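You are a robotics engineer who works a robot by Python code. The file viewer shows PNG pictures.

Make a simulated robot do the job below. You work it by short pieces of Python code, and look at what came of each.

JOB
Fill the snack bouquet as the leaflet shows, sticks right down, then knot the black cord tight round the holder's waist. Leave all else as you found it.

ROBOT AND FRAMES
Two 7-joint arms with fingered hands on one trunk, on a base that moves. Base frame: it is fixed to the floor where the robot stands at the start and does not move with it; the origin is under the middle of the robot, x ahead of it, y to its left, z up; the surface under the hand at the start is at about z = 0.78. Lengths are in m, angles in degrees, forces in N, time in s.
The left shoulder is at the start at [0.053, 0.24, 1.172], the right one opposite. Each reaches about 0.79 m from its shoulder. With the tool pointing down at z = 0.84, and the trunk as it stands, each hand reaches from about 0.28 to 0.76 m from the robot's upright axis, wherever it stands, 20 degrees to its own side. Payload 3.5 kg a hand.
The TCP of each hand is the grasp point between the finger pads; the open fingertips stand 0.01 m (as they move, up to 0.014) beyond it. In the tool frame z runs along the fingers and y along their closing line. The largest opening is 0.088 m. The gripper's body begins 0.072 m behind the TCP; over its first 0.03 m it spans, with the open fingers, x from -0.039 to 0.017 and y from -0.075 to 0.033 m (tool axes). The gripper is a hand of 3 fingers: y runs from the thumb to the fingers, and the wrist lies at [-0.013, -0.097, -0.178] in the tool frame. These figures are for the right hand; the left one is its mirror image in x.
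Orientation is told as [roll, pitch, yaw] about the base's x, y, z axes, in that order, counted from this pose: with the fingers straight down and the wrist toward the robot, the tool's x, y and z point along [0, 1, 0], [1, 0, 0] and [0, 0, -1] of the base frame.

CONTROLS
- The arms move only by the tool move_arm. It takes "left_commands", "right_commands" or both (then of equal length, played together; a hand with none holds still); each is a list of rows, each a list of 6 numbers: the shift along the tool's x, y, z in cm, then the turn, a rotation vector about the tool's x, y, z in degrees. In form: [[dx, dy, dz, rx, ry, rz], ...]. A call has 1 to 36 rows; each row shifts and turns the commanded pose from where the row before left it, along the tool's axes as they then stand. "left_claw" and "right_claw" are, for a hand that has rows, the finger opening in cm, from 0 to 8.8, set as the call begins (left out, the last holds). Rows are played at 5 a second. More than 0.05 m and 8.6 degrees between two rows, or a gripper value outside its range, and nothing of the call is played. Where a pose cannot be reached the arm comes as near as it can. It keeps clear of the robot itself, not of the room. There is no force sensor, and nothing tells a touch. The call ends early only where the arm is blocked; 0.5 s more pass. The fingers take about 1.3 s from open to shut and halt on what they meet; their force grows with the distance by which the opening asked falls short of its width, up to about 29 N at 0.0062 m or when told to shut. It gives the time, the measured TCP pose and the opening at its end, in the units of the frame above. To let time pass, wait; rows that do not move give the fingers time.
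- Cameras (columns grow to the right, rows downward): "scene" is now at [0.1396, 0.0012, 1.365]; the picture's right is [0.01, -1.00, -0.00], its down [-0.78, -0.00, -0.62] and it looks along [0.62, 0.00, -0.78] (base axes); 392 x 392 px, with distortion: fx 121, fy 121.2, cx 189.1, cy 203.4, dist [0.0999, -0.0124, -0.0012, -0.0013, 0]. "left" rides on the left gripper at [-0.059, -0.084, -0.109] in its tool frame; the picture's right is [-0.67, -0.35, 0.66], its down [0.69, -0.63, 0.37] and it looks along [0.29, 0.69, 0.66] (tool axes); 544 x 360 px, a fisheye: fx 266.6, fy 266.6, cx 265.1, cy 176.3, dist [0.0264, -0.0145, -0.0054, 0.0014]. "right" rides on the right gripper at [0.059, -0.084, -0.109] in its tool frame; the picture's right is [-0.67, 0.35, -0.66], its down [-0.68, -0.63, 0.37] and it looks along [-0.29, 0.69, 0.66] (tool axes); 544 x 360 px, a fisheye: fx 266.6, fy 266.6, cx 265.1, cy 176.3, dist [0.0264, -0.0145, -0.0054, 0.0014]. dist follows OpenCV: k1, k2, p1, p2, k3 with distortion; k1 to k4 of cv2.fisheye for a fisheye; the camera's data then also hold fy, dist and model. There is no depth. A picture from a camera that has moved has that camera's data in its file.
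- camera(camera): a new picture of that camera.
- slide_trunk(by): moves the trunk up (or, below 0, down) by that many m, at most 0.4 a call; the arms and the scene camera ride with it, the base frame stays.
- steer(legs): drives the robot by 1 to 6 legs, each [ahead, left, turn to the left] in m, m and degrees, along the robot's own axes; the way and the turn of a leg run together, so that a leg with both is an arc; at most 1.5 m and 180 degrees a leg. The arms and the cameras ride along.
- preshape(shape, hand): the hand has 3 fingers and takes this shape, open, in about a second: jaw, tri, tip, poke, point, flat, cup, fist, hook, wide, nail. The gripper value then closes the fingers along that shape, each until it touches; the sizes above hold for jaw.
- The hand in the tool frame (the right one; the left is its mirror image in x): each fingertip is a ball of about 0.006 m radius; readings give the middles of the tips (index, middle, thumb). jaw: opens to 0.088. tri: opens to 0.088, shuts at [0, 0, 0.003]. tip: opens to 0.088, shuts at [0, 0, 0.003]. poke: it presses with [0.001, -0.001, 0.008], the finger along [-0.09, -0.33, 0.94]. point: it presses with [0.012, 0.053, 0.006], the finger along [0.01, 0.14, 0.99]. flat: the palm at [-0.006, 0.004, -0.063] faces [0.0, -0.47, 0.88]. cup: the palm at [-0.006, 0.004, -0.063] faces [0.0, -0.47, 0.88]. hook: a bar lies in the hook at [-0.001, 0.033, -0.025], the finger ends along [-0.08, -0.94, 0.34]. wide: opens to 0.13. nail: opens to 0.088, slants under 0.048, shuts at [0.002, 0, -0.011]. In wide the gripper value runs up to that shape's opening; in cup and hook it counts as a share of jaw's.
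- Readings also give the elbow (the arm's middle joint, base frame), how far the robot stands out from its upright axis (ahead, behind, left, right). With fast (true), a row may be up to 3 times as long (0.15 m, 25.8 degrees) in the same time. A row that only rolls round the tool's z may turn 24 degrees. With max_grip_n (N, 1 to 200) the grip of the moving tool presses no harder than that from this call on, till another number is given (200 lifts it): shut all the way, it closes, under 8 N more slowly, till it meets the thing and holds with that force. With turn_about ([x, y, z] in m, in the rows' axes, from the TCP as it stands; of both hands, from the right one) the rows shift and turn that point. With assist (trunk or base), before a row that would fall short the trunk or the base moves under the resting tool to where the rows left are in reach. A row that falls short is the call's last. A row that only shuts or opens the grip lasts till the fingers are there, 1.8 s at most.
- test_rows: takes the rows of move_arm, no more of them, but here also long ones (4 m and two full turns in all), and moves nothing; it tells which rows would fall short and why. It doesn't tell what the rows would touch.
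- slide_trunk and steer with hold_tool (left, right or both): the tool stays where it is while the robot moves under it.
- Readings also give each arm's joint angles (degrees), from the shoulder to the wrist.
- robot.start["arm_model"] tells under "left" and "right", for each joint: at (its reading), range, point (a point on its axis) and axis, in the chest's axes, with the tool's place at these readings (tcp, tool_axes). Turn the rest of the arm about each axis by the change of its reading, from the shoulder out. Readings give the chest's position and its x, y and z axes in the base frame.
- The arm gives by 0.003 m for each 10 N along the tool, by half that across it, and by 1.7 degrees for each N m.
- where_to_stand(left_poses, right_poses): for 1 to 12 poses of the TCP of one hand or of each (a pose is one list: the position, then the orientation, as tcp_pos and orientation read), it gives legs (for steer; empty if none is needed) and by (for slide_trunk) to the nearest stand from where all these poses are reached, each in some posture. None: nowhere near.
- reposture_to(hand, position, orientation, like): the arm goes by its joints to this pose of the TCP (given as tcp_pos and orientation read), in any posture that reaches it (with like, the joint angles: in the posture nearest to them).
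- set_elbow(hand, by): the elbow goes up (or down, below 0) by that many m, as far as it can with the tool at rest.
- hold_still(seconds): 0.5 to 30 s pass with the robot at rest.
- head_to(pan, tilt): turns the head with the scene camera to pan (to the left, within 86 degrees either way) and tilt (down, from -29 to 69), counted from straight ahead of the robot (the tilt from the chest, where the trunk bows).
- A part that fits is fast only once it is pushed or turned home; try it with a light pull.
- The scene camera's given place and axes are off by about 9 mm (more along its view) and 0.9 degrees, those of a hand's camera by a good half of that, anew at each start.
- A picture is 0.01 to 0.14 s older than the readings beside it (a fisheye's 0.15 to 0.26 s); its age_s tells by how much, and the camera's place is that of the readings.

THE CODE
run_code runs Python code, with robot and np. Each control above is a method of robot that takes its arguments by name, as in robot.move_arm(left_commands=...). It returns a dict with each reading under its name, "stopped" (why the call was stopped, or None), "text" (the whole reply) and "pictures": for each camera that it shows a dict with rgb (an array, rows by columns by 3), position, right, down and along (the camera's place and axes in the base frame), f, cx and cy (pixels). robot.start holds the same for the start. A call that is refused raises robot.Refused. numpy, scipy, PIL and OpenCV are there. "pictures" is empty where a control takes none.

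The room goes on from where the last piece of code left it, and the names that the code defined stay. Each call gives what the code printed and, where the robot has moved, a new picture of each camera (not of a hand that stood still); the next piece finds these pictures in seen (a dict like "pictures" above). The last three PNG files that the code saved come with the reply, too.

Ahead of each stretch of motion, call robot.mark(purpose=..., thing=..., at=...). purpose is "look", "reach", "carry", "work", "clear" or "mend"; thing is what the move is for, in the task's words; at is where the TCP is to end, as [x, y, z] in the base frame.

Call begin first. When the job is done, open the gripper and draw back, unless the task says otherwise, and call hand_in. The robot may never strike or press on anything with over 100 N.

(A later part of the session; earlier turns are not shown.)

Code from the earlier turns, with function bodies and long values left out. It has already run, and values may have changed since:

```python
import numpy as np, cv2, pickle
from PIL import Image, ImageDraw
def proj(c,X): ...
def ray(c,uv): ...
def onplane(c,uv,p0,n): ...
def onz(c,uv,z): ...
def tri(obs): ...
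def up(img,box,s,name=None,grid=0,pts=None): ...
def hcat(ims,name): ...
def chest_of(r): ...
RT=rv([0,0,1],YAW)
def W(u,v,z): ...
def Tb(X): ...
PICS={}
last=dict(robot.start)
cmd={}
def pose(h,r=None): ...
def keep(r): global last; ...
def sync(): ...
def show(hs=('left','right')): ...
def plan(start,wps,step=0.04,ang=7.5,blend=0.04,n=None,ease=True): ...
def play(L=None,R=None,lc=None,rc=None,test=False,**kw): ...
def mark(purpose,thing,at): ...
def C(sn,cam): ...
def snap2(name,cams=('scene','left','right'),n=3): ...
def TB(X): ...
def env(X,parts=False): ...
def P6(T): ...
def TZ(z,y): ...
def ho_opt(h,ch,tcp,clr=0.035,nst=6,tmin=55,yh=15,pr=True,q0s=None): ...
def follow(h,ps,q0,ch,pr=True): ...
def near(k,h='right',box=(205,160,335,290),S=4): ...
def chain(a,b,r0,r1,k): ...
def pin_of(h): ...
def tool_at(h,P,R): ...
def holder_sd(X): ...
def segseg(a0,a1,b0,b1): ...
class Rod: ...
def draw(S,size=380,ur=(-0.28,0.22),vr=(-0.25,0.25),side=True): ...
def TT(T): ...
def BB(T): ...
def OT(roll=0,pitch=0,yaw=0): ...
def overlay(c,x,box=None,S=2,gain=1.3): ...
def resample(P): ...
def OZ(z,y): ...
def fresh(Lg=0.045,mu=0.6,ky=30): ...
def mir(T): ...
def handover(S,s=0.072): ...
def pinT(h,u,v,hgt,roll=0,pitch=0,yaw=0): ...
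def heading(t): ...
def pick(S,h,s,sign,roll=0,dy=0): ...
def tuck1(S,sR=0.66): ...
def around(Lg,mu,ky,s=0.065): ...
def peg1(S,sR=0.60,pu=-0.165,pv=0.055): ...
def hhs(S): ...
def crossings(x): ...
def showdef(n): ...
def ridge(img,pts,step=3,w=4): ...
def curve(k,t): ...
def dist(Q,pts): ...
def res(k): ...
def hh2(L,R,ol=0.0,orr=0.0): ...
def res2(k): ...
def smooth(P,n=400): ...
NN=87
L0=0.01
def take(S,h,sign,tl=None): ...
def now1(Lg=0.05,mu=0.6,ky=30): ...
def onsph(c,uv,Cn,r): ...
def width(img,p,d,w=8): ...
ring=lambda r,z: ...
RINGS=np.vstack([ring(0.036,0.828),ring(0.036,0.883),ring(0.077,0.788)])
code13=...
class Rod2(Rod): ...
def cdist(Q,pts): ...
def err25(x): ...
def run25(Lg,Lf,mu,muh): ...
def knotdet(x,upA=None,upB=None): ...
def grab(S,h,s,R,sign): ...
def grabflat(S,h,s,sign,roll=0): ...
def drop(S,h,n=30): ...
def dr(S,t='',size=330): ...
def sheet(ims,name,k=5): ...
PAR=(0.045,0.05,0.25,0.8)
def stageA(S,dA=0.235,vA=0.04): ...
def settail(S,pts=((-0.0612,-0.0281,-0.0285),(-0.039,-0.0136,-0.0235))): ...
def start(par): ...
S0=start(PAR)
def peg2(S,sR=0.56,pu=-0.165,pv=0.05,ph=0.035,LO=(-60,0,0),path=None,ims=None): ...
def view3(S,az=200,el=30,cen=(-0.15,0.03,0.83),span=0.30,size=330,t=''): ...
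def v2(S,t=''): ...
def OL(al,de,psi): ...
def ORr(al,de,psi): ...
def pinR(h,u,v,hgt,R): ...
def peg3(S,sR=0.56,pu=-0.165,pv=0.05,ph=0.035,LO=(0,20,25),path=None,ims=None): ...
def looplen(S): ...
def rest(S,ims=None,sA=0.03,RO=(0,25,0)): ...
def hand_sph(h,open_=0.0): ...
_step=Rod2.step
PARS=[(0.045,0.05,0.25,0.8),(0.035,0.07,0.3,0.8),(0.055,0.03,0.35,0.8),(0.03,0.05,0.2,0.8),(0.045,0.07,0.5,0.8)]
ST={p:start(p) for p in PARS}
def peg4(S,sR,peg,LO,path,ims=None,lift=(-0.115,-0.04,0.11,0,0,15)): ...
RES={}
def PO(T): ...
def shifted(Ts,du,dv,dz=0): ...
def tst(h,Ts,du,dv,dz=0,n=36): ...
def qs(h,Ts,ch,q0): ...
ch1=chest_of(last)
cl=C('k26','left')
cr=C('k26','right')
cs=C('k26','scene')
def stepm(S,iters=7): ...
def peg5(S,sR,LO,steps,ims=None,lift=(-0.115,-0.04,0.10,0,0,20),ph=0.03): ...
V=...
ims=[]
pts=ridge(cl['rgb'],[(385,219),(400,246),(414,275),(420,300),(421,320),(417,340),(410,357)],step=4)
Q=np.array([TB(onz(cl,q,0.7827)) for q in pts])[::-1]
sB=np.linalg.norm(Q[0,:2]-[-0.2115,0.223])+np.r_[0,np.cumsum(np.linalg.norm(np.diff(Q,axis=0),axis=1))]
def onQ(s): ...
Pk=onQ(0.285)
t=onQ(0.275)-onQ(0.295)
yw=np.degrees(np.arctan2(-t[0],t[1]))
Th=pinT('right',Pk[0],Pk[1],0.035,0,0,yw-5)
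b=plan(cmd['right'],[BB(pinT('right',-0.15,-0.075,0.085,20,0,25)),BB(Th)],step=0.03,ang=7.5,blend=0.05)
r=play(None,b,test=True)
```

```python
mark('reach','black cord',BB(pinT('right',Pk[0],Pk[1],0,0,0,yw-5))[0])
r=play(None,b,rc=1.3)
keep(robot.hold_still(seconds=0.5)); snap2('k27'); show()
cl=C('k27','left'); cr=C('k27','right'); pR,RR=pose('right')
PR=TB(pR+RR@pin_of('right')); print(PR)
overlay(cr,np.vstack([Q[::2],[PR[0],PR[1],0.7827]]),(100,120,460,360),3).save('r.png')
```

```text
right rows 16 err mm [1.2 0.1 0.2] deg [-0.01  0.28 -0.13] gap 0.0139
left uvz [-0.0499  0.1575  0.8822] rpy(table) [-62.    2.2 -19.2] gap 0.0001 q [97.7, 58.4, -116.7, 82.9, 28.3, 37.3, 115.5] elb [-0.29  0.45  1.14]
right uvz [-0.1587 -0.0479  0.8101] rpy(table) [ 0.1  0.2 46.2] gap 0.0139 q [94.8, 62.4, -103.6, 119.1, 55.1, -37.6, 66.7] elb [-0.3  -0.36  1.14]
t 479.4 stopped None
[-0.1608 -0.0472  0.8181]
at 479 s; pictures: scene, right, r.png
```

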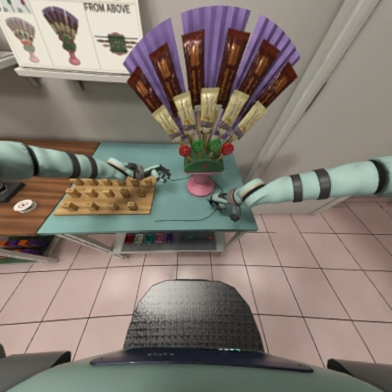

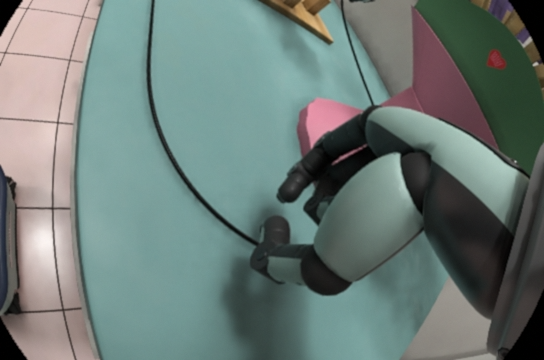

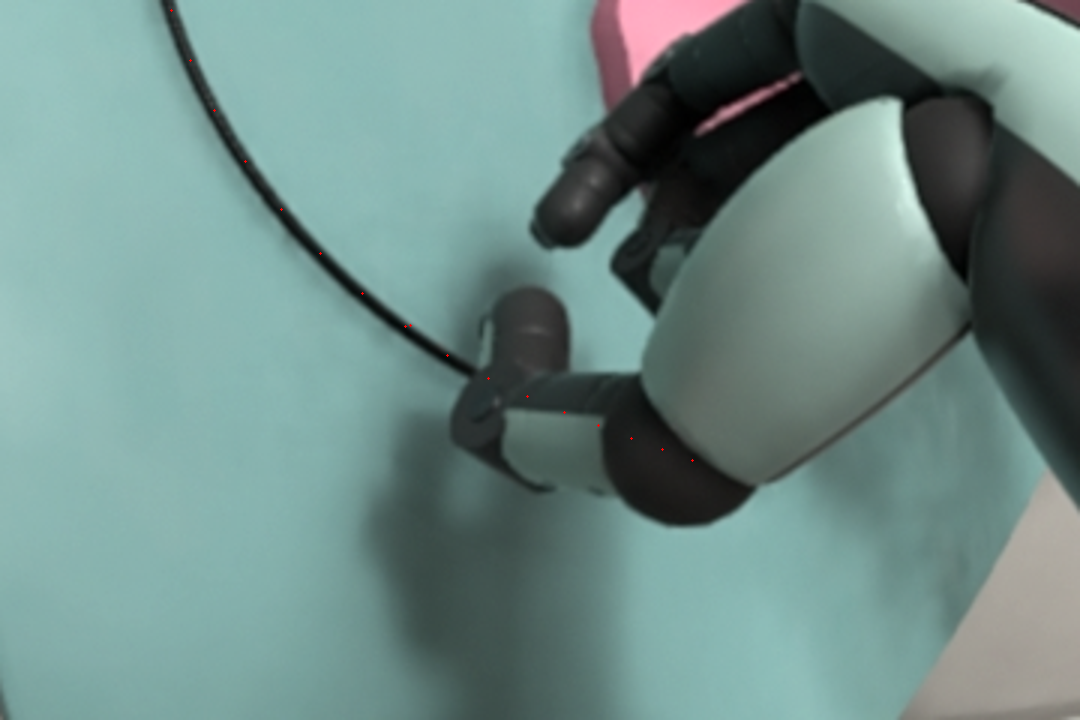

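```python
p,R=cmd['right']; pm=pose('right')[0]
tg=p+RT@np.array([-0.0006,-0.0004,0])+[0,0,0.7752-pm[2]]
r=play(None,plan((p,R),[(tg,R)],step=0.012)); print(Tb(pose('right')[0]))
keep(robot.hold_still(seconds=0.5)); snap2('k28',('right',)); print(Tb(pose('right')[0]),last['right_fingertips'])
cr=C('k28','right'); pR,RR=pose('right')
im=up(np.clip(cr['rgb']*1.5,0,255).astype(np.uint8),(215,150,335,270),7,pts=[proj(cr,pR+RR@np.array(q)) for q in [(0.002,-0.001,-0.008),*last['right_fingertips']]]); im.save('o.png')
```

```text
right rows 5 err mm [1.2 0.2 1.6] deg [-0.08  0.21 -0.23] gap 0.014
[-0.1595 -0.0481  0.7764]
[-0.1596 -0.048   0.7763] [[0.0027, 0.0135, -0.0105], [-0.0074, -0.0033, -0.0403], [0.0022, -0.0128, -0.0119]]
at 481 s; pictures: scene, right, o.png
```

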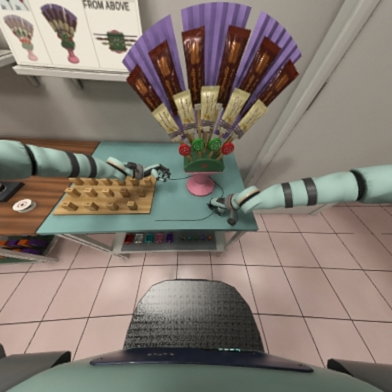

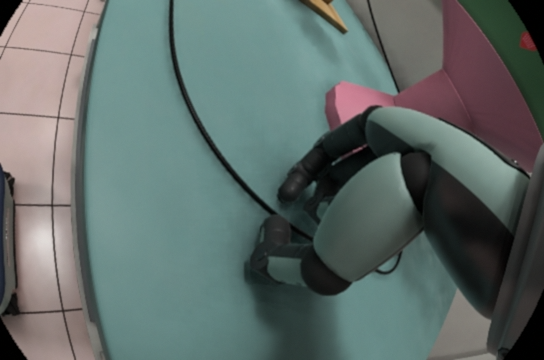

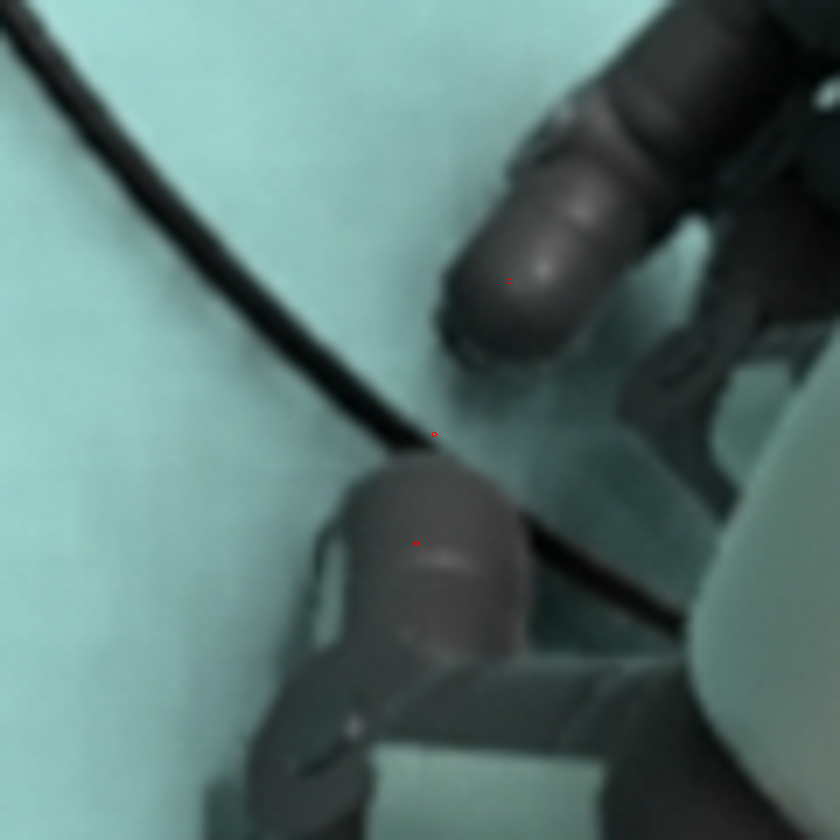

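```python
p,R=cmd['right']; t1=(p+[0,0,-0.002]+R@np.array([0,-0.0007,0]),R)
r=play(None,[t1]*5,rc=0,max_grip_n=5); keep(robot.hold_still(seconds=0.5)); print(Tb(pose('right')[0]),last['right_fingertips'])
mark('work','black cord',t1[0]+[0,0,0.028])
r=play(None,[(t1[0]+[0,0,z],R) for z in(0.004,0.012,0.02,0.028)],max_grip_n=5)
keep(robot.hold_still(seconds=0.5)); snap2('k29'); print(Tb(pose('right')[0]),last['right_fingertips'])
hcat([near('k29'),up(np.clip(PICS['k29']['left']['rgb']*1.3,0,255).astype(np.uint8),(330,160,530,360),2.6)],'o.png')
```

```text
right rows 5 err mm [1.5 0.5 2.1] deg [ 0.07  0.21 -0.23] gap 0.0003
[-0.1597 -0.0483  0.775 ] [[0.0028, 0.0033, -0.0112], [-0.0059, -0.0025, -0.0456], [0.0017, -0.0065, -0.0107]]
right rows 4 err mm [-0.1 -1.4 -1.8] deg [-0.08  0.21 -0.23] gap 0.0003
[-0.1613 -0.0501  0.7989] [[0.0029, 0.0034, -0.0101], [-0.0063, -0.0024, -0.0482], [0.0017, -0.0065, -0.0107]]
at 486 s; pictures: scene, right, o.png
```

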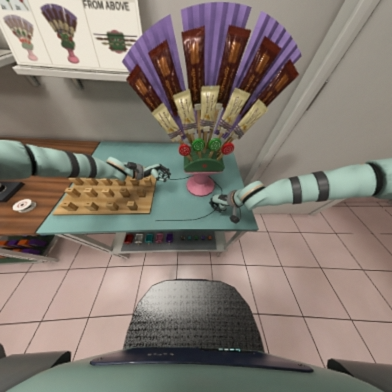

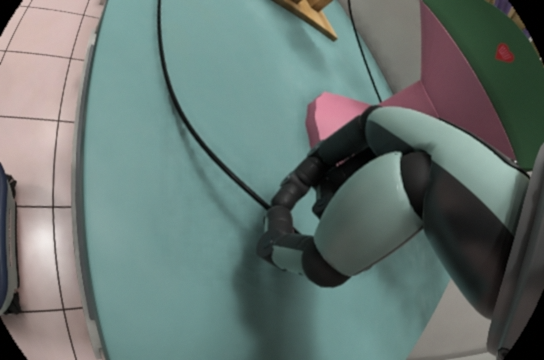

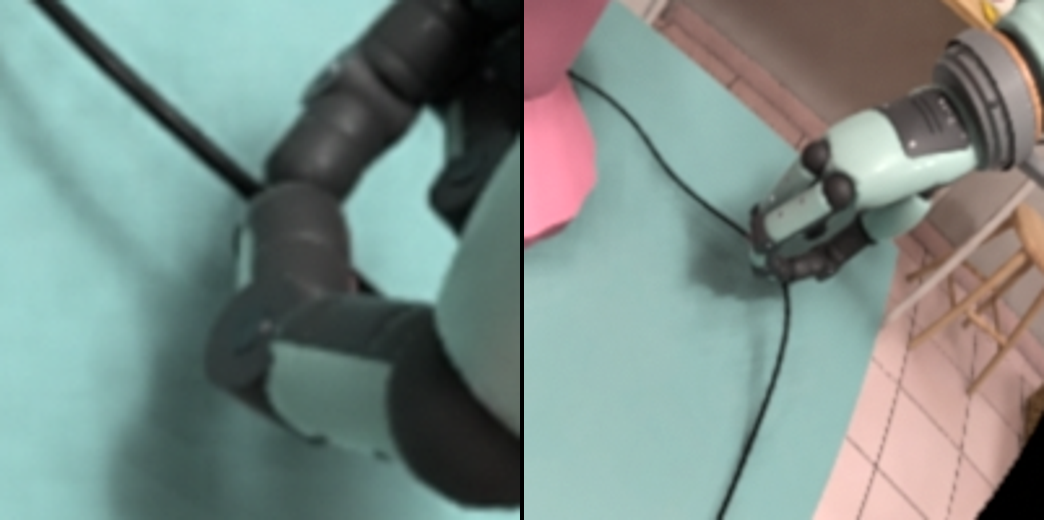

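```python
def fromreal(par):
    S=ST[par].copy(); S.watch=None
    k=np.arange(44,NN); Qf=smooth(np.vstack([[-0.2115,0.223,0.7827],[-0.2105,0.12,0.7827],Q,[-0.06,-0.102,0.7827],[-0.04,-0.107,0.7827]]),600); sq=np.r_[0,np.cumsum(np.linalg.norm(np.diff(Qf,axis=0),axis=1))]
    Xn=np.stack([np.interp((NN-1-k)*L0,sq,Qf[:,j]) for j in range(3)],1); w=np.clip((k-43)/6,0,1)[:,None]; S.x[k]=S.x[k]*(1-w)+Xn*w; S.d0[43:]=(S.D@S.x)[43:]; S.settle(20)
    S.hands['right']=TT(PICS['k28']['right']['tool']); S.hands['right']=(S.hands['right'][0]*[1,1,0]+[0,0,0.7747],S.hands['right'][1]); print(S.take('right',1)); S.move(R=[TT(pose('right'))],ds=0.002); return S
SR={p:fromreal(p) for p in PARS[:3]}
LO=(-10,20,30); PH=0.03
STEPS=[((-0.16,0.06),(-0.118,0.058,0.13,15,0,12)),((-0.14,0.06),(-0.155,0.082,0.138,15,0,12)),((-0.122,0.06),(-0.183,0.06,0.115,15,0,8)),((-0.118,0.06),(-0.195,0.045,0.04,25,0,0))]
LIFT=pinT('right',-0.118,-0.035,0.095,8,0,25)
def peg6(S,steps=STEPS,ims=None):
    S=S.copy(); S.watch=None; D_=lambda t='':ims.append(v2(S,t+' det%d'%knotdet(S.x,upB=S.x[-1]+[0,0.3,0]))) if ims is not None else None
    S.move(R=[LIFT],L=[pinT('left',-0.135,0.135,0.075,-62,0,-15),pinR('left',*steps[0][0],PH,OL(*LO))],ds=0.003,da=3,blend=0.05); D_(); S.watch=[]
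    for l,w in steps: S.move(L=[pinR('left',*l,PH,OL(*LO))],R=[pinT('right',*w)],ds=0.0025,da=3,settle=5); D_()
    drop(S,'right',50); D_(); Wt=np.array(S.watch); S.watch=None
    return S,'det %d tipgap %.0f T %.2f hh %.0f tipmove %.0f Bend %s'%(knotdet(S.x,upB=S.x[-1]+[0,0.3,0]),Wt[:,0].min()*1000,Wt[:,1].max(),Wt[:,2].min()*1000,np.linalg.norm(Wt[:,3:]-Wt[0,3:],axis=1).max()*1000,S.x[-1].round(3))
ims=[]
for p in SR:
    S,txt=peg6(SR[p],ims=ims if p==PAR else None); RES[p]=S; print(p,txt)
sheet(ims,'o.png',6)
a=plan(cmd['left'],[BB(pinT('left',-0.135,0.135,0.075,-62,0,-15)),BB(pinR('left',-0.16,0.06,PH,OL(*LO)))],step=0.018,ang=5,blend=0.05); b=plan(cmd['right'],[BB(LIFT)],n=len(a)); print(len(a))
x=follow('left',a,np.array(last['left_joint angles']),ch1); y=follow('right',b,np.array(last['right_joint angles']),ch1)
a2=a+[BB(pinR('left',*l,PH,OL(*LO))) for l,w in STEPS]; b2=b+[BB(pinT('right',*w)) for l,w in STEPS]
x=follow('left',a2,np.array(last['left_joint angles']),ch1); y=follow('right',b2,np.array(last['right_joint angles']),ch1)
r=play(a2,b2,test=True)
```

```text
(np.float64(0.5740000000000001), np.float64(0.0006528582105564602))
(np.float64(0.5730000000000001), np.float64(0.0029290132907737344))
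(np.float64(0.5700000000000001), np.float64(0.004132230944675916))
(0.045, 0.05, 0.25, 0.8) det 3 tipgap 15 T 0.68 hh 25 tipmove 15 Bend [-0.225  0.154  0.783]
(0.035, 0.07, 0.3, 0.8) det 3 tipgap 11 T 0.71 hh 25 tipmove 20 Bend [-0.218  0.168  0.783]
(0.055, 0.03, 0.35, 0.8) det 3 tipgap 15 T 0.83 hh 25 tipmove 12 Bend [-0.224  0.143  0.783]
13
left min clr (0.006, 10, 'table', 0.0002, 34) max err 0.0002 min margin 31 q end [ 51.  49. -62. 110.  54. -33. 123.]
right min clr (0.011, 5, 'tray', 0.0, 29) max err 0.0001 min margin 26 q end [ 101.   62. -100.  115.   67.  -45.   85.]
left min clr (0.006, 10, 'table', 0.0, 38) max err 0.0002 min margin 31 q end [ 58.  48. -67. 101.  63. -27. 115.]
right min clr (0.011, 5, 'tray', 0.0, 29) max err 0.0001 min margin 18 q end [ 89.  47. -98. 126.  43. -73. 151.]
TEST 17 every row is in reach
left fingertips at the last pose, as now bent (base frame): [[0.535, -0.236, 0.813], [0.528, -0.198, 0.82], [0.526, -0.235, 0.817]]
right fingertips at the last pose, as now bent (base frame): [[0.462, -0.262, 0.825], [0.459, -0.288, 0.855], [0.452, -0.265, 0.826]]
at 486 s; pictures: scene, o.png
```

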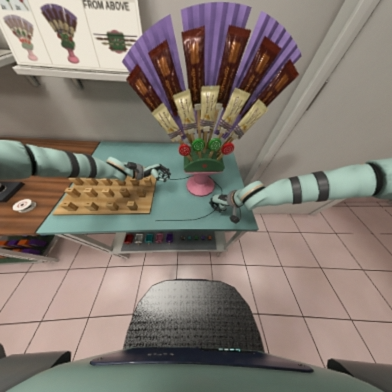

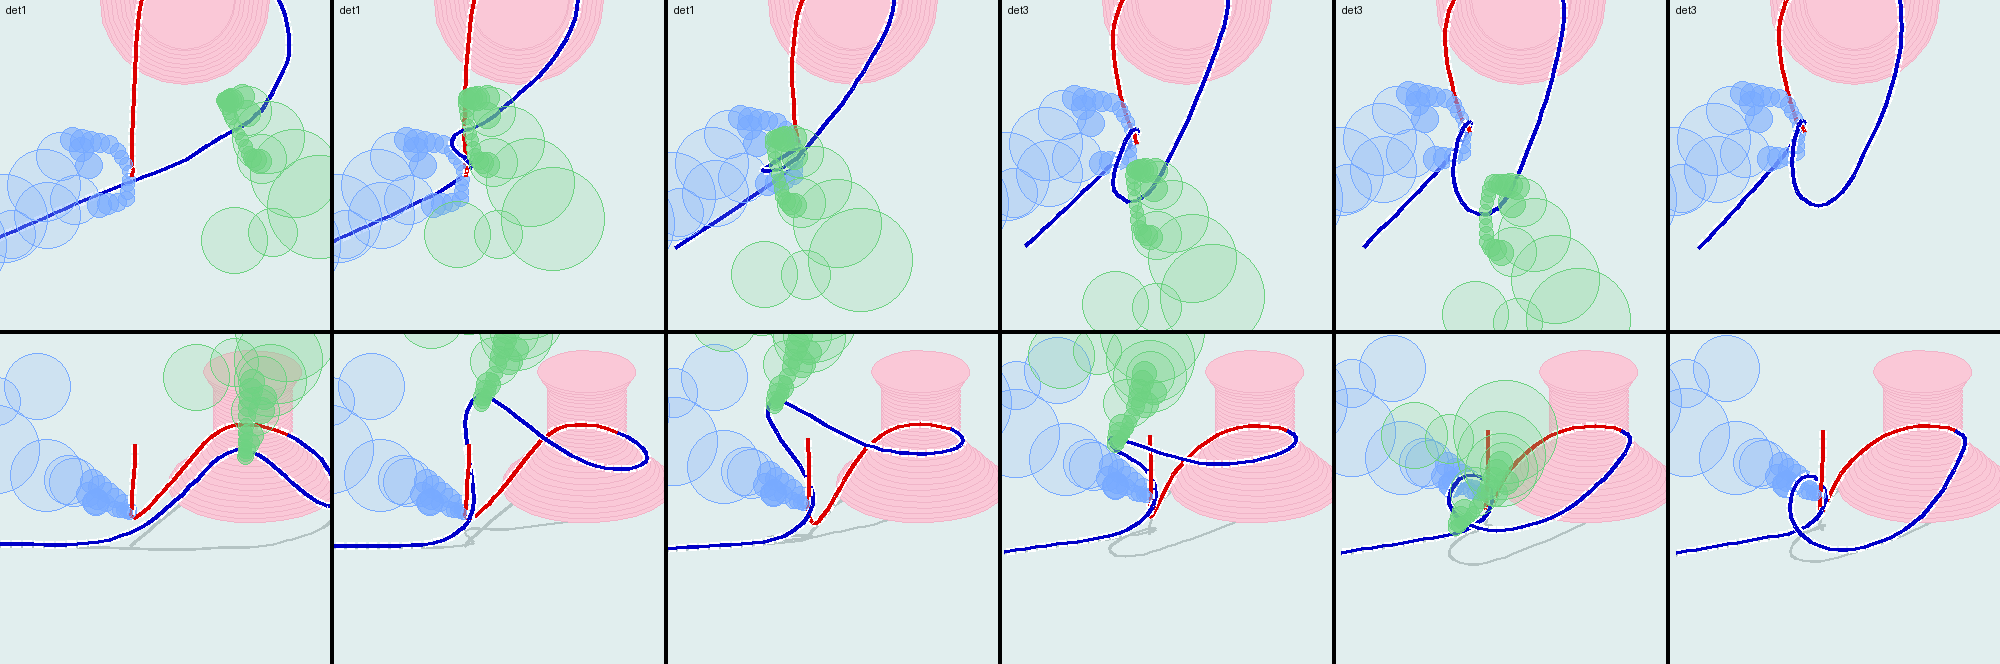

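```python
PH=0.033
a=plan(cmd['left'],[BB(pinT('left',-0.14,0.135,0.08,-62,0,-15)),BB(pinR('left',-0.17,0.06,PH,OL(*LO)))],step=0.016,ang=5,blend=0.05); b=plan(cmd['right'],[BB(LIFT)],n=len(a)-3); print(len(a))
mark('work','black cord',a[-1][0])
r=play(a,b,max_grip_n=5)
keep(robot.hold_still(seconds=0.5)); snap2('k30'); show()
S=SR[PAR].copy(); S.move(R=[TT(pose('right'))],L=[pinT('left',-0.14,0.135,0.08,-62,0,-15),TT(pose('left'))],ds=0.003,da=3,blend=0.05); S30=S
cl=C('k30','left'); cr=C('k30','right'); cs=C('k30','scene')
overlay(cl,S.x,None,2).save('l.png'); overlay(cr,S.x,None,2).save('r.png'); overlay(cs,S.x,(140,160,260,240),8).save('o.png')
```

```text
14
left rows 14 err mm [-0.   0.1  0.1] deg [-0.34 -0.33  0.31] gap 0.0001
right rows 14 err mm [-0.6 -1.8  0.1] deg [-0.18  0.14 -0.1 ] gap 0.0003
left uvz [-0.1712  0.0538  0.8109] rpy(table) [-67.6  27.7   1.3] gap 0.0001 q [49.0, 50.0, -60.6, 113.6, 51.1, -35.1, 126.9] elb [-0.36  0.48  0.95]
right uvz [-0.1174 -0.0371  0.8694] rpy(table) [ 7.9  0.2 24.9] gap 0.0003 q [101.3, 62.5, -99.2, 115.9, 67.9, -46.2, 84.8] elb [-0.3  -0.35  1.16]
t 489.2 stopped None
at 489 s; pictures: scene, right, left, l.png, r.png, o.png
```

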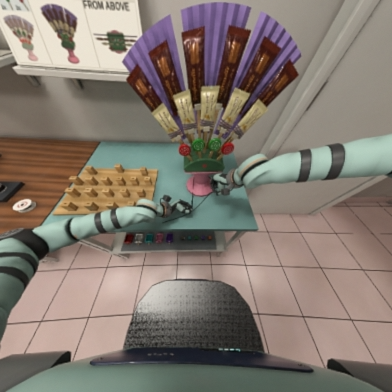

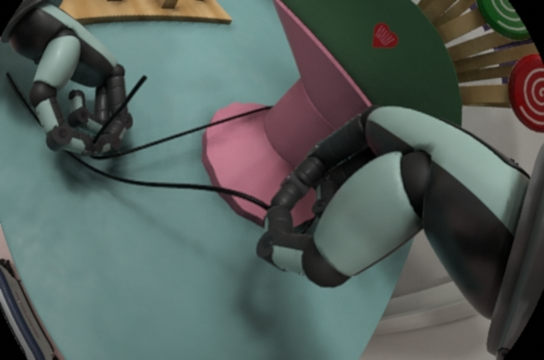

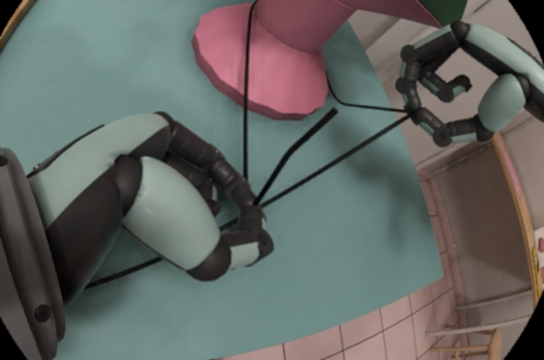

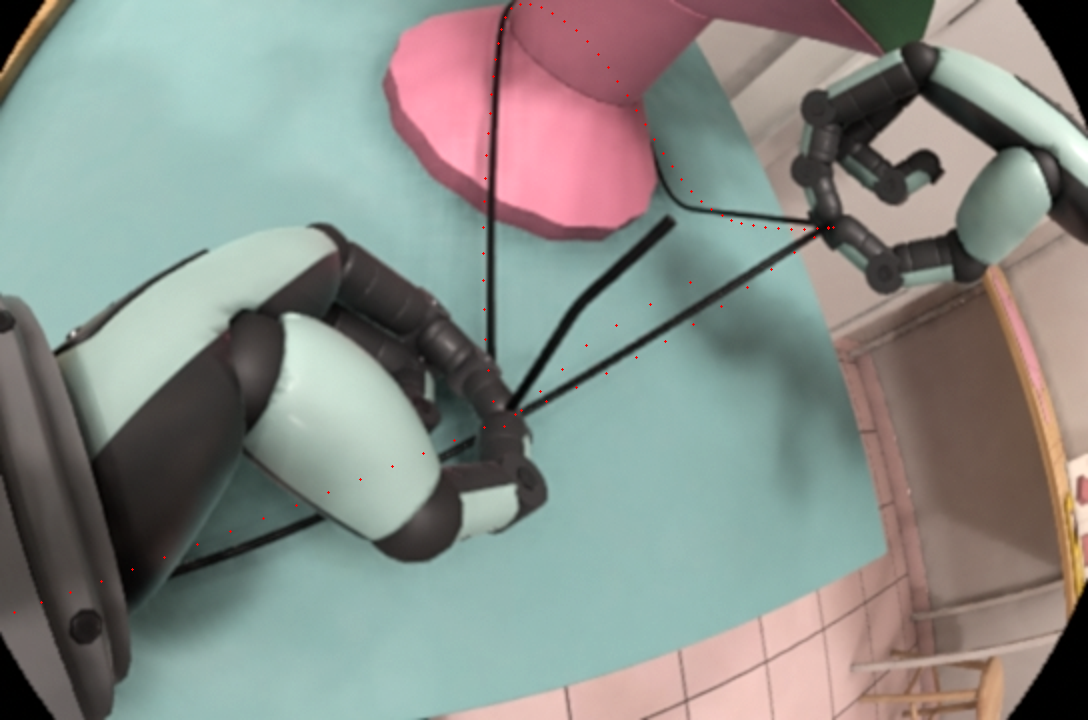

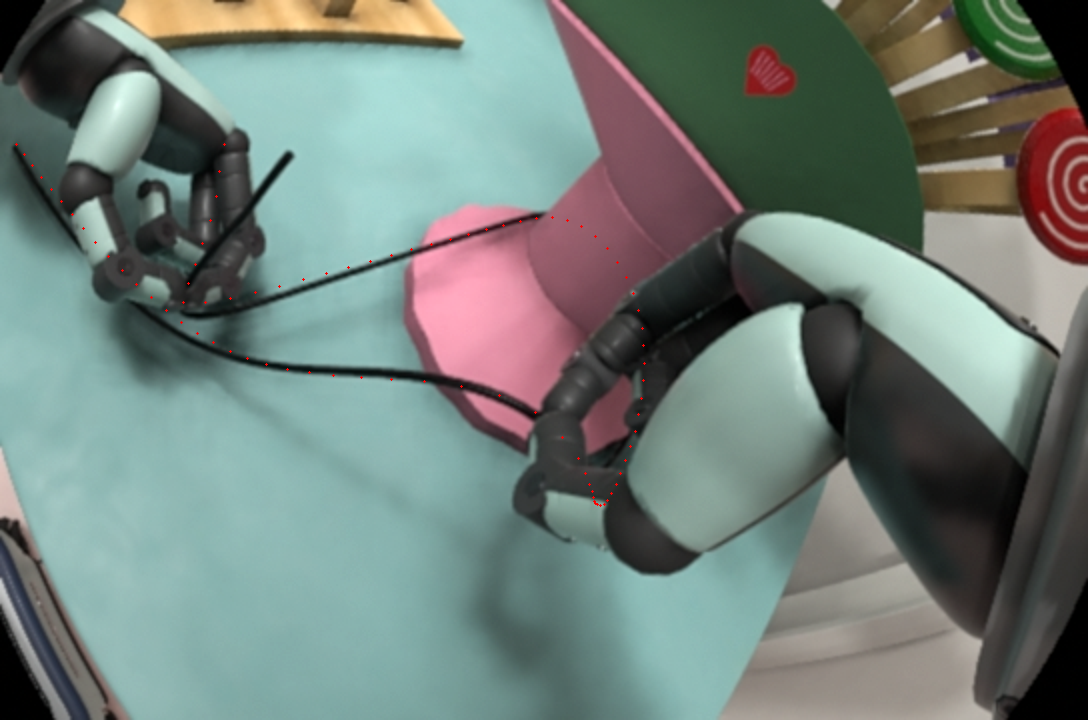

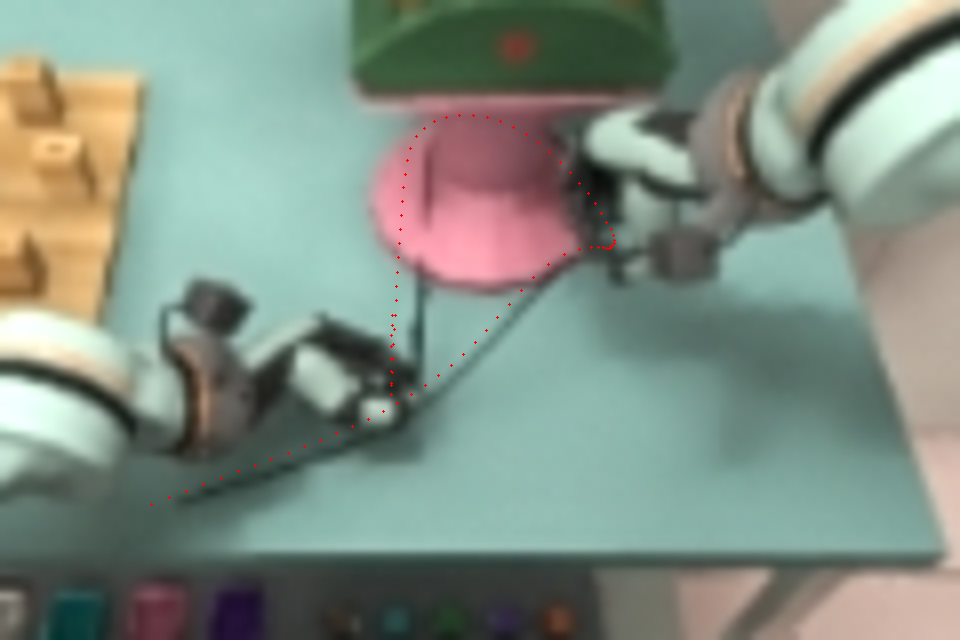

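```python
pL,RLm=pose('left'); PLt=TB(pL+RLm@pin_of('left'))
Xt,e=tri([(cl,(335,110)),(cr,(144.7,77.3))]); print('tip',TB(Xt),TB(Xt)-PLt,e,RLm.T@(Xt-pL))
nrm=np.cross(ray(cr,(144.7,77.3)),ray(cr,(112,118))); K=onplane(cl,(289.5,152.5),np.array(cr['position']),nrm); print('kink',TB(K)-PLt,RLm.T@(K-pL),proj(cr,K))
print('B end',TB(onz(cr,(8,73.5),0.7827)),[TB(onz(cl,q,0.7827)).round(3) for q in[(90,286),(158,260),(228,224)]],[TB(onz(cr,q,0.7827)).round(3) for q in[(22,97),(38,122)]])
# hand friction in the model
src13=code13.replace("class Rod2(Rod):","class Rod3(Rod):").replace("S.openfric=0.0","S.muf=1.0")
src13=src13.replace("MU[k]=S.muh; return","MU[k]=S.muh; S.hk=(MU==0); MU[S.hk]=S.muf; return")
src13=src13.replace("fP=np.eye(3)-fN","""dref=np.zeros((len(fI),3)); hk=S.hk[k]
        for j in np.nonzero(hk)[0]:
            X_=x[fI[j,0]]; h=min(S.sph,key=lambda h:(np.linalg.norm(S.sph[h][0]-X_,axis=1)-S.sph[h][1]).min()); p1,R1_=S.hands[h]; p0,R0_=getattr(S,'prev',{}).get(h,S.hands[h]); dref[j]=X_-(p0+R0_@(R1_.T@(X_-p1)))
        S.prev=dict(S.hands)
        fP=np.eye(3)-fN""")
src13=src13.replace("((y-x0)[fI]*fW[...,None]).sum(1))","((y-x0)[fI]*fW[...,None]).sum(1)-dref)").replace("((x-x0)[fI]*fW[...,None]).sum(1))","((x-x0)[fI]*fW[...,None]).sum(1)-dref)")
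exec(src13); _step3=Rod3.step
def stepm3(S,iters=7):
    r=_step3(S,iters)
    if getattr(S,'watch',None) is not None:
        hc=hh2(S.hands['left'],S.hands['right'])[0] if len(S.hands)==2 else 1
        S.watch.append((np.linalg.norm(S.x[40:]-S.x[0],axis=1).min(),(np.linalg.norm(np.diff(S.x,axis=0),axis=1)-L0)[10:50].max()*1e4,hc,*(S.hands['left'][1].T@(S.x[0]-S.hands['left'][0]) if 'left' in S.hands else S.x[0])))
    return r
Rod3.step=stepm3
def as3(S,muf=1.0):
    S=S.copy(); S.__class__=Rod3; S.muf=muf; S.prev=dict(S.hands); return S
S=as3(S30); settail(S,(RLm.T@(Xt-pL),RLm.T@(K-pL))); w=np.interp(np.arange(NN),[62,71,78,86],[0,1,1,0.3]); S.x[:,0]-=0.007*w; S.d0[58:]=(S.D@S.x)[58:]; S.settle(15); S31=S
def drape(S,steps,ims=None,rel=True):
    S=S.copy(); S.watch=[]; D_=lambda t='':ims.append(v2(S,t+' det%d'%knotdet(S.x,upB=S.x[-1]+[0,0.3,0]))) if ims is not None else None
    for l,w in steps: S.move(L=[pinR('left',*l[:3],OL(*(l[3:] or LO)))],R=[pinT('right',*w)],ds=0.002,da=3,settle=5); D_()
    if rel: drop(S,'right',50); D_()
    Wt=np.array(S.watch); S.watch=None
    return S,'det %d tipgap %.0f T %.2f hh %.0f tipmove %.0f Bend %s'%(knotdet(S.x,upB=S.x[-1]+[0,0.3,0]),Wt[:,0].min()*1000,Wt[:,1].max(),Wt[:,2].min()*1000,np.linalg.norm(Wt[:,3:]-Wt[0,3:],axis=1).max()*1000,S.x[-1].round(3))
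LO2=(-10,20,18)
STEPS=[((-0.182,0.06,0.033,*LO2),(-0.118,0.03,0.115,15,0,15)),((-0.17,0.06,0.033,*LO2),(-0.12,0.07,0.13,15,0,12)),((-0.145,0.06,0.033,*LO2),(-0.155,0.085,0.14,15,0,12)),((-0.125,0.06,0.033,*LO2),(-0.183,0.065,0.12,15,0,8)),((-0.12,0.06,0.033,*LO2),(-0.197,0.045,0.04,25,0,0))]
ims=[]; S,txt=drape(S31,STEPS,ims); print(txt); sheet(ims,'o.png',6)
hcat([overlay(cl,S31.x,(60,80,420,320),2),overlay(cr,S31.x,(0,40,300,240),2.4)],'l.png')
```

```text
tip [-0.1478  0.0553  0.8808] [ 0.0222 -0.0052  0.0651] [array([ 0.1, -1. ]), array([-0.6,  0.5])] [-0.0669 -0.0117 -0.0286]
kink [ 0.0158 -0.0003  0.0383] [-0.0404 -0.0048 -0.0231] [120.3971 106.9943]
B end [-0.2213  0.1906  0.7827] [array([-0.206,  0.143,  0.783]), array([-0.19 ,  0.105,  0.783]), array([-0.168,  0.061,  0.783])] [array([-0.209,  0.154,  0.783]), array([-0.198,  0.121,  0.783])]
det 3 tipgap 13 T 3.73 hh 28 tipmove 1 Bend [-0.223  0.143  0.783]
at 489 s; pictures: o.png, l.png
```

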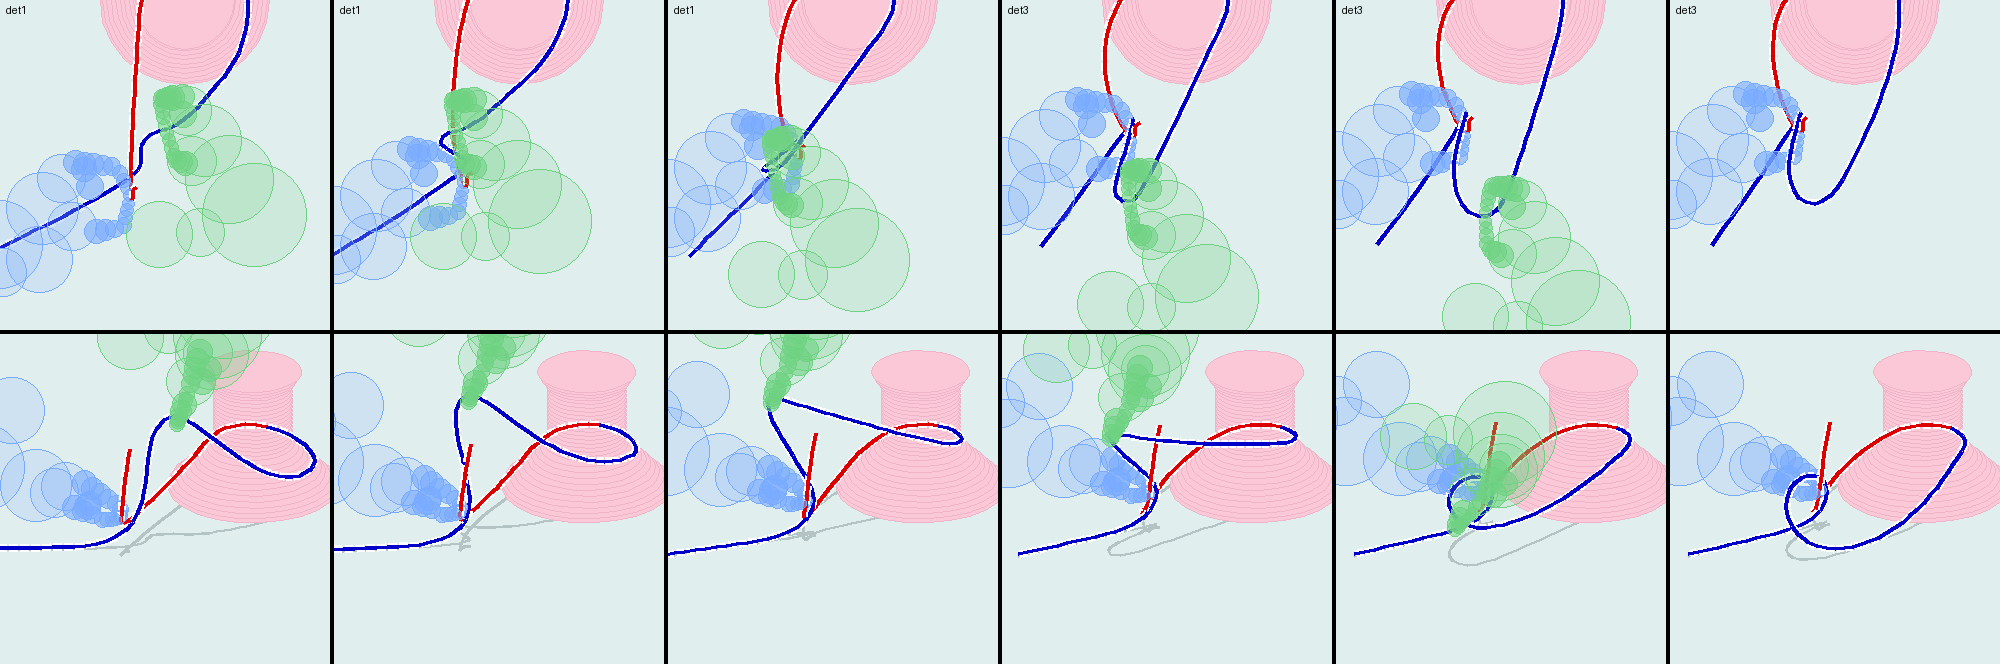

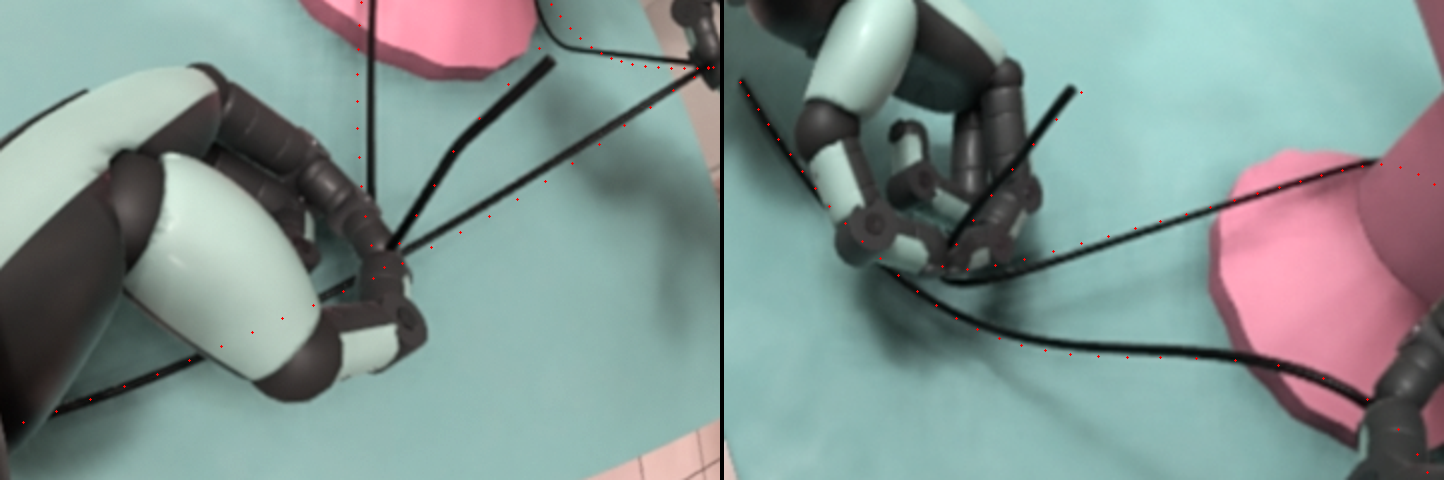

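```python
def clr(h,Ts,o=0.0):
    s=hand_sph(h,o); out=(9,)
    for i,(p,R) in enumerate(Ts):
        e=env(p+s[:,:3]@R.T,True)
        for k,v in e.items():
            j=(v-s[:,3]).argmin()
            if v[j]-s[j,3]<out[0]: out=(round(float(v[j]-s[j,3]),4),i,k,int(j))
    return out
def drawhand(c,h,T,o=0.0,box=None,S=2):
    hh_,w=c['rgb'].shape[:2]; box=box or (0,0,w,hh_); im=up(np.clip(c['rgb']*1.3,0,255).astype(np.uint8),box,S); d=ImageDraw.Draw(im); s=hand_sph(h,o); X=T[0]+s[:,:3]@T[1].T
    for q,x,r in zip((proj(c,X)-[box[0]-.5,box[1]-.5])*S,X,s[:,3]): r=r/np.linalg.norm(x-c['position'])*c['f']*S; d.ellipse([q[0]-r,q[1]-r,q[0]+r,q[1]+r],outline=(255,255,0))
    return im
hcat([drawhand(cl,'right',pose('right'),0,(380,0,544,170),4),drawhand(cr,'left',pose('left'),0,(0,0,170,170),4)],'o.png')
LO2=(-10,20,21)
STEPS=[((-0.18,0.06,0.033,*LO2),(-0.118,0.03,0.115,15,0,15)),((-0.168,0.06,0.033,*LO2),(-0.12,0.07,0.13,15,0,12)),((-0.145,0.06,0.033,*LO2),(-0.155,0.085,0.14,15,0,12)),((-0.125,0.06,0.033,*LO2),(-0.183,0.065,0.12,15,0,8)),((-0.12,0.06,0.033,*LO2),(-0.197,0.045,0.04,25,0,0))]
LS=[pinR('left',*l[:3],OL(*l[3:])) for l,w in STEPS]; RS=[pinT('right',*w) for l,w in STEPS]
b=plan(cmd['right'],[BB(T) for T in RS[:2]],step=0.014,ang=5,blend=0.03); a=plan(cmd['left'],[BB(T) for T in LS[:2]],n=len(b),blend=0.005)
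print(len(b),clr('right',[TT(T) for T in b]),clr('left',[TT(T) for T in a]),min(hh2(x,y)[0] for x,y in zip(a,b)))
r=play(a,b,test=True)
```

```text
10 (0.0186, 2, 'tray', 15) (0.0173, 0, 'table', 15) 0.0553
TEST 10 every row is in reach
left fingertips at the last pose, as now bent (base frame): [[0.486, -0.242, 0.816], [0.48, -0.204, 0.822], [0.476, -0.241, 0.82]]
right fingertips at the last pose, as now bent (base frame): [[0.534, -0.228, 0.915], [0.534, -0.248, 0.949], [0.524, -0.232, 0.916]]
at 489 s; pictures: scene, o.png
```

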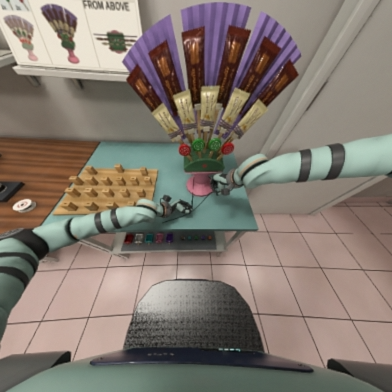

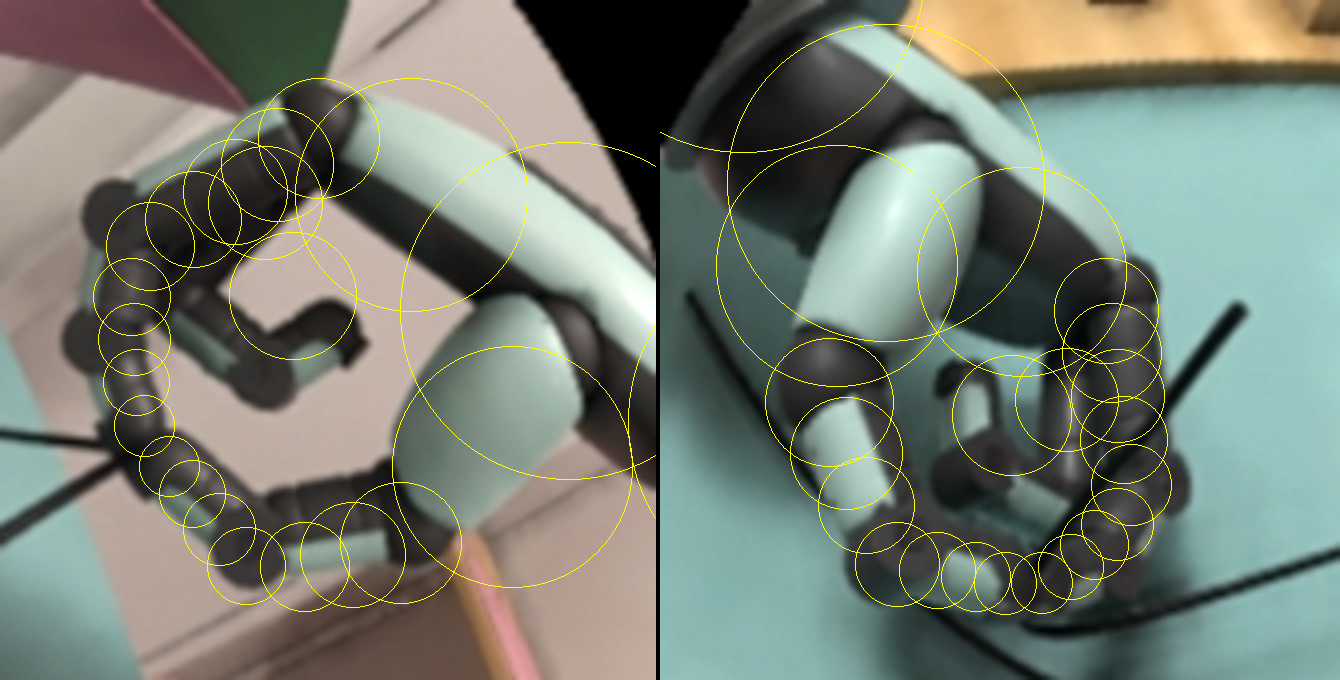

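```python
mark('work','black cord',b[-1][0])
r=play(a,b,max_grip_n=5)
keep(robot.hold_still(seconds=0.5)); snap2('k31'); show()
S=S31.copy(); S.move(L=[LS[0]],R=[RS[0]],ds=0.002); S.move(L=[TT(pose('left'))],R=[TT(pose('right'))],ds=0.002); S32=S
cl=C('k31','left'); cr=C('k31','right'); cs=C('k31','scene')
overlay(cl,S.x,None,2).save('l.png'); overlay(cr,S.x,None,2).save('r.png')
```

```text
left rows 10 err mm [ 0.5  1.8 -0.4] deg [-0.11 -0.27  0.05] gap 0.0001
right rows 10 err mm [ 2.7 -0.4  0.8] deg [0.06 0.22 0.2 ] gap 0.0003
left uvz [-0.1687  0.0551  0.8104] rpy(table) [-68.8  19.4  -2.5] gap 0.0001 q [46.9, 49.8, -60.2, 112.3, 45.0, -27.8, 119.3] elb [-0.37  0.48  0.94]
right uvz [-0.1165  0.0697  0.9052] rpy(table) [15.1  0.2 12.2] gap 0.0003 q [106.0, 46.9, -93.7, 111.4, 71.3, -60.5, 113.7] elb [-0.26 -0.27  1.17]
t 492.1 stopped None
at 492 s; pictures: scene, right, left, l.png, r.png
```

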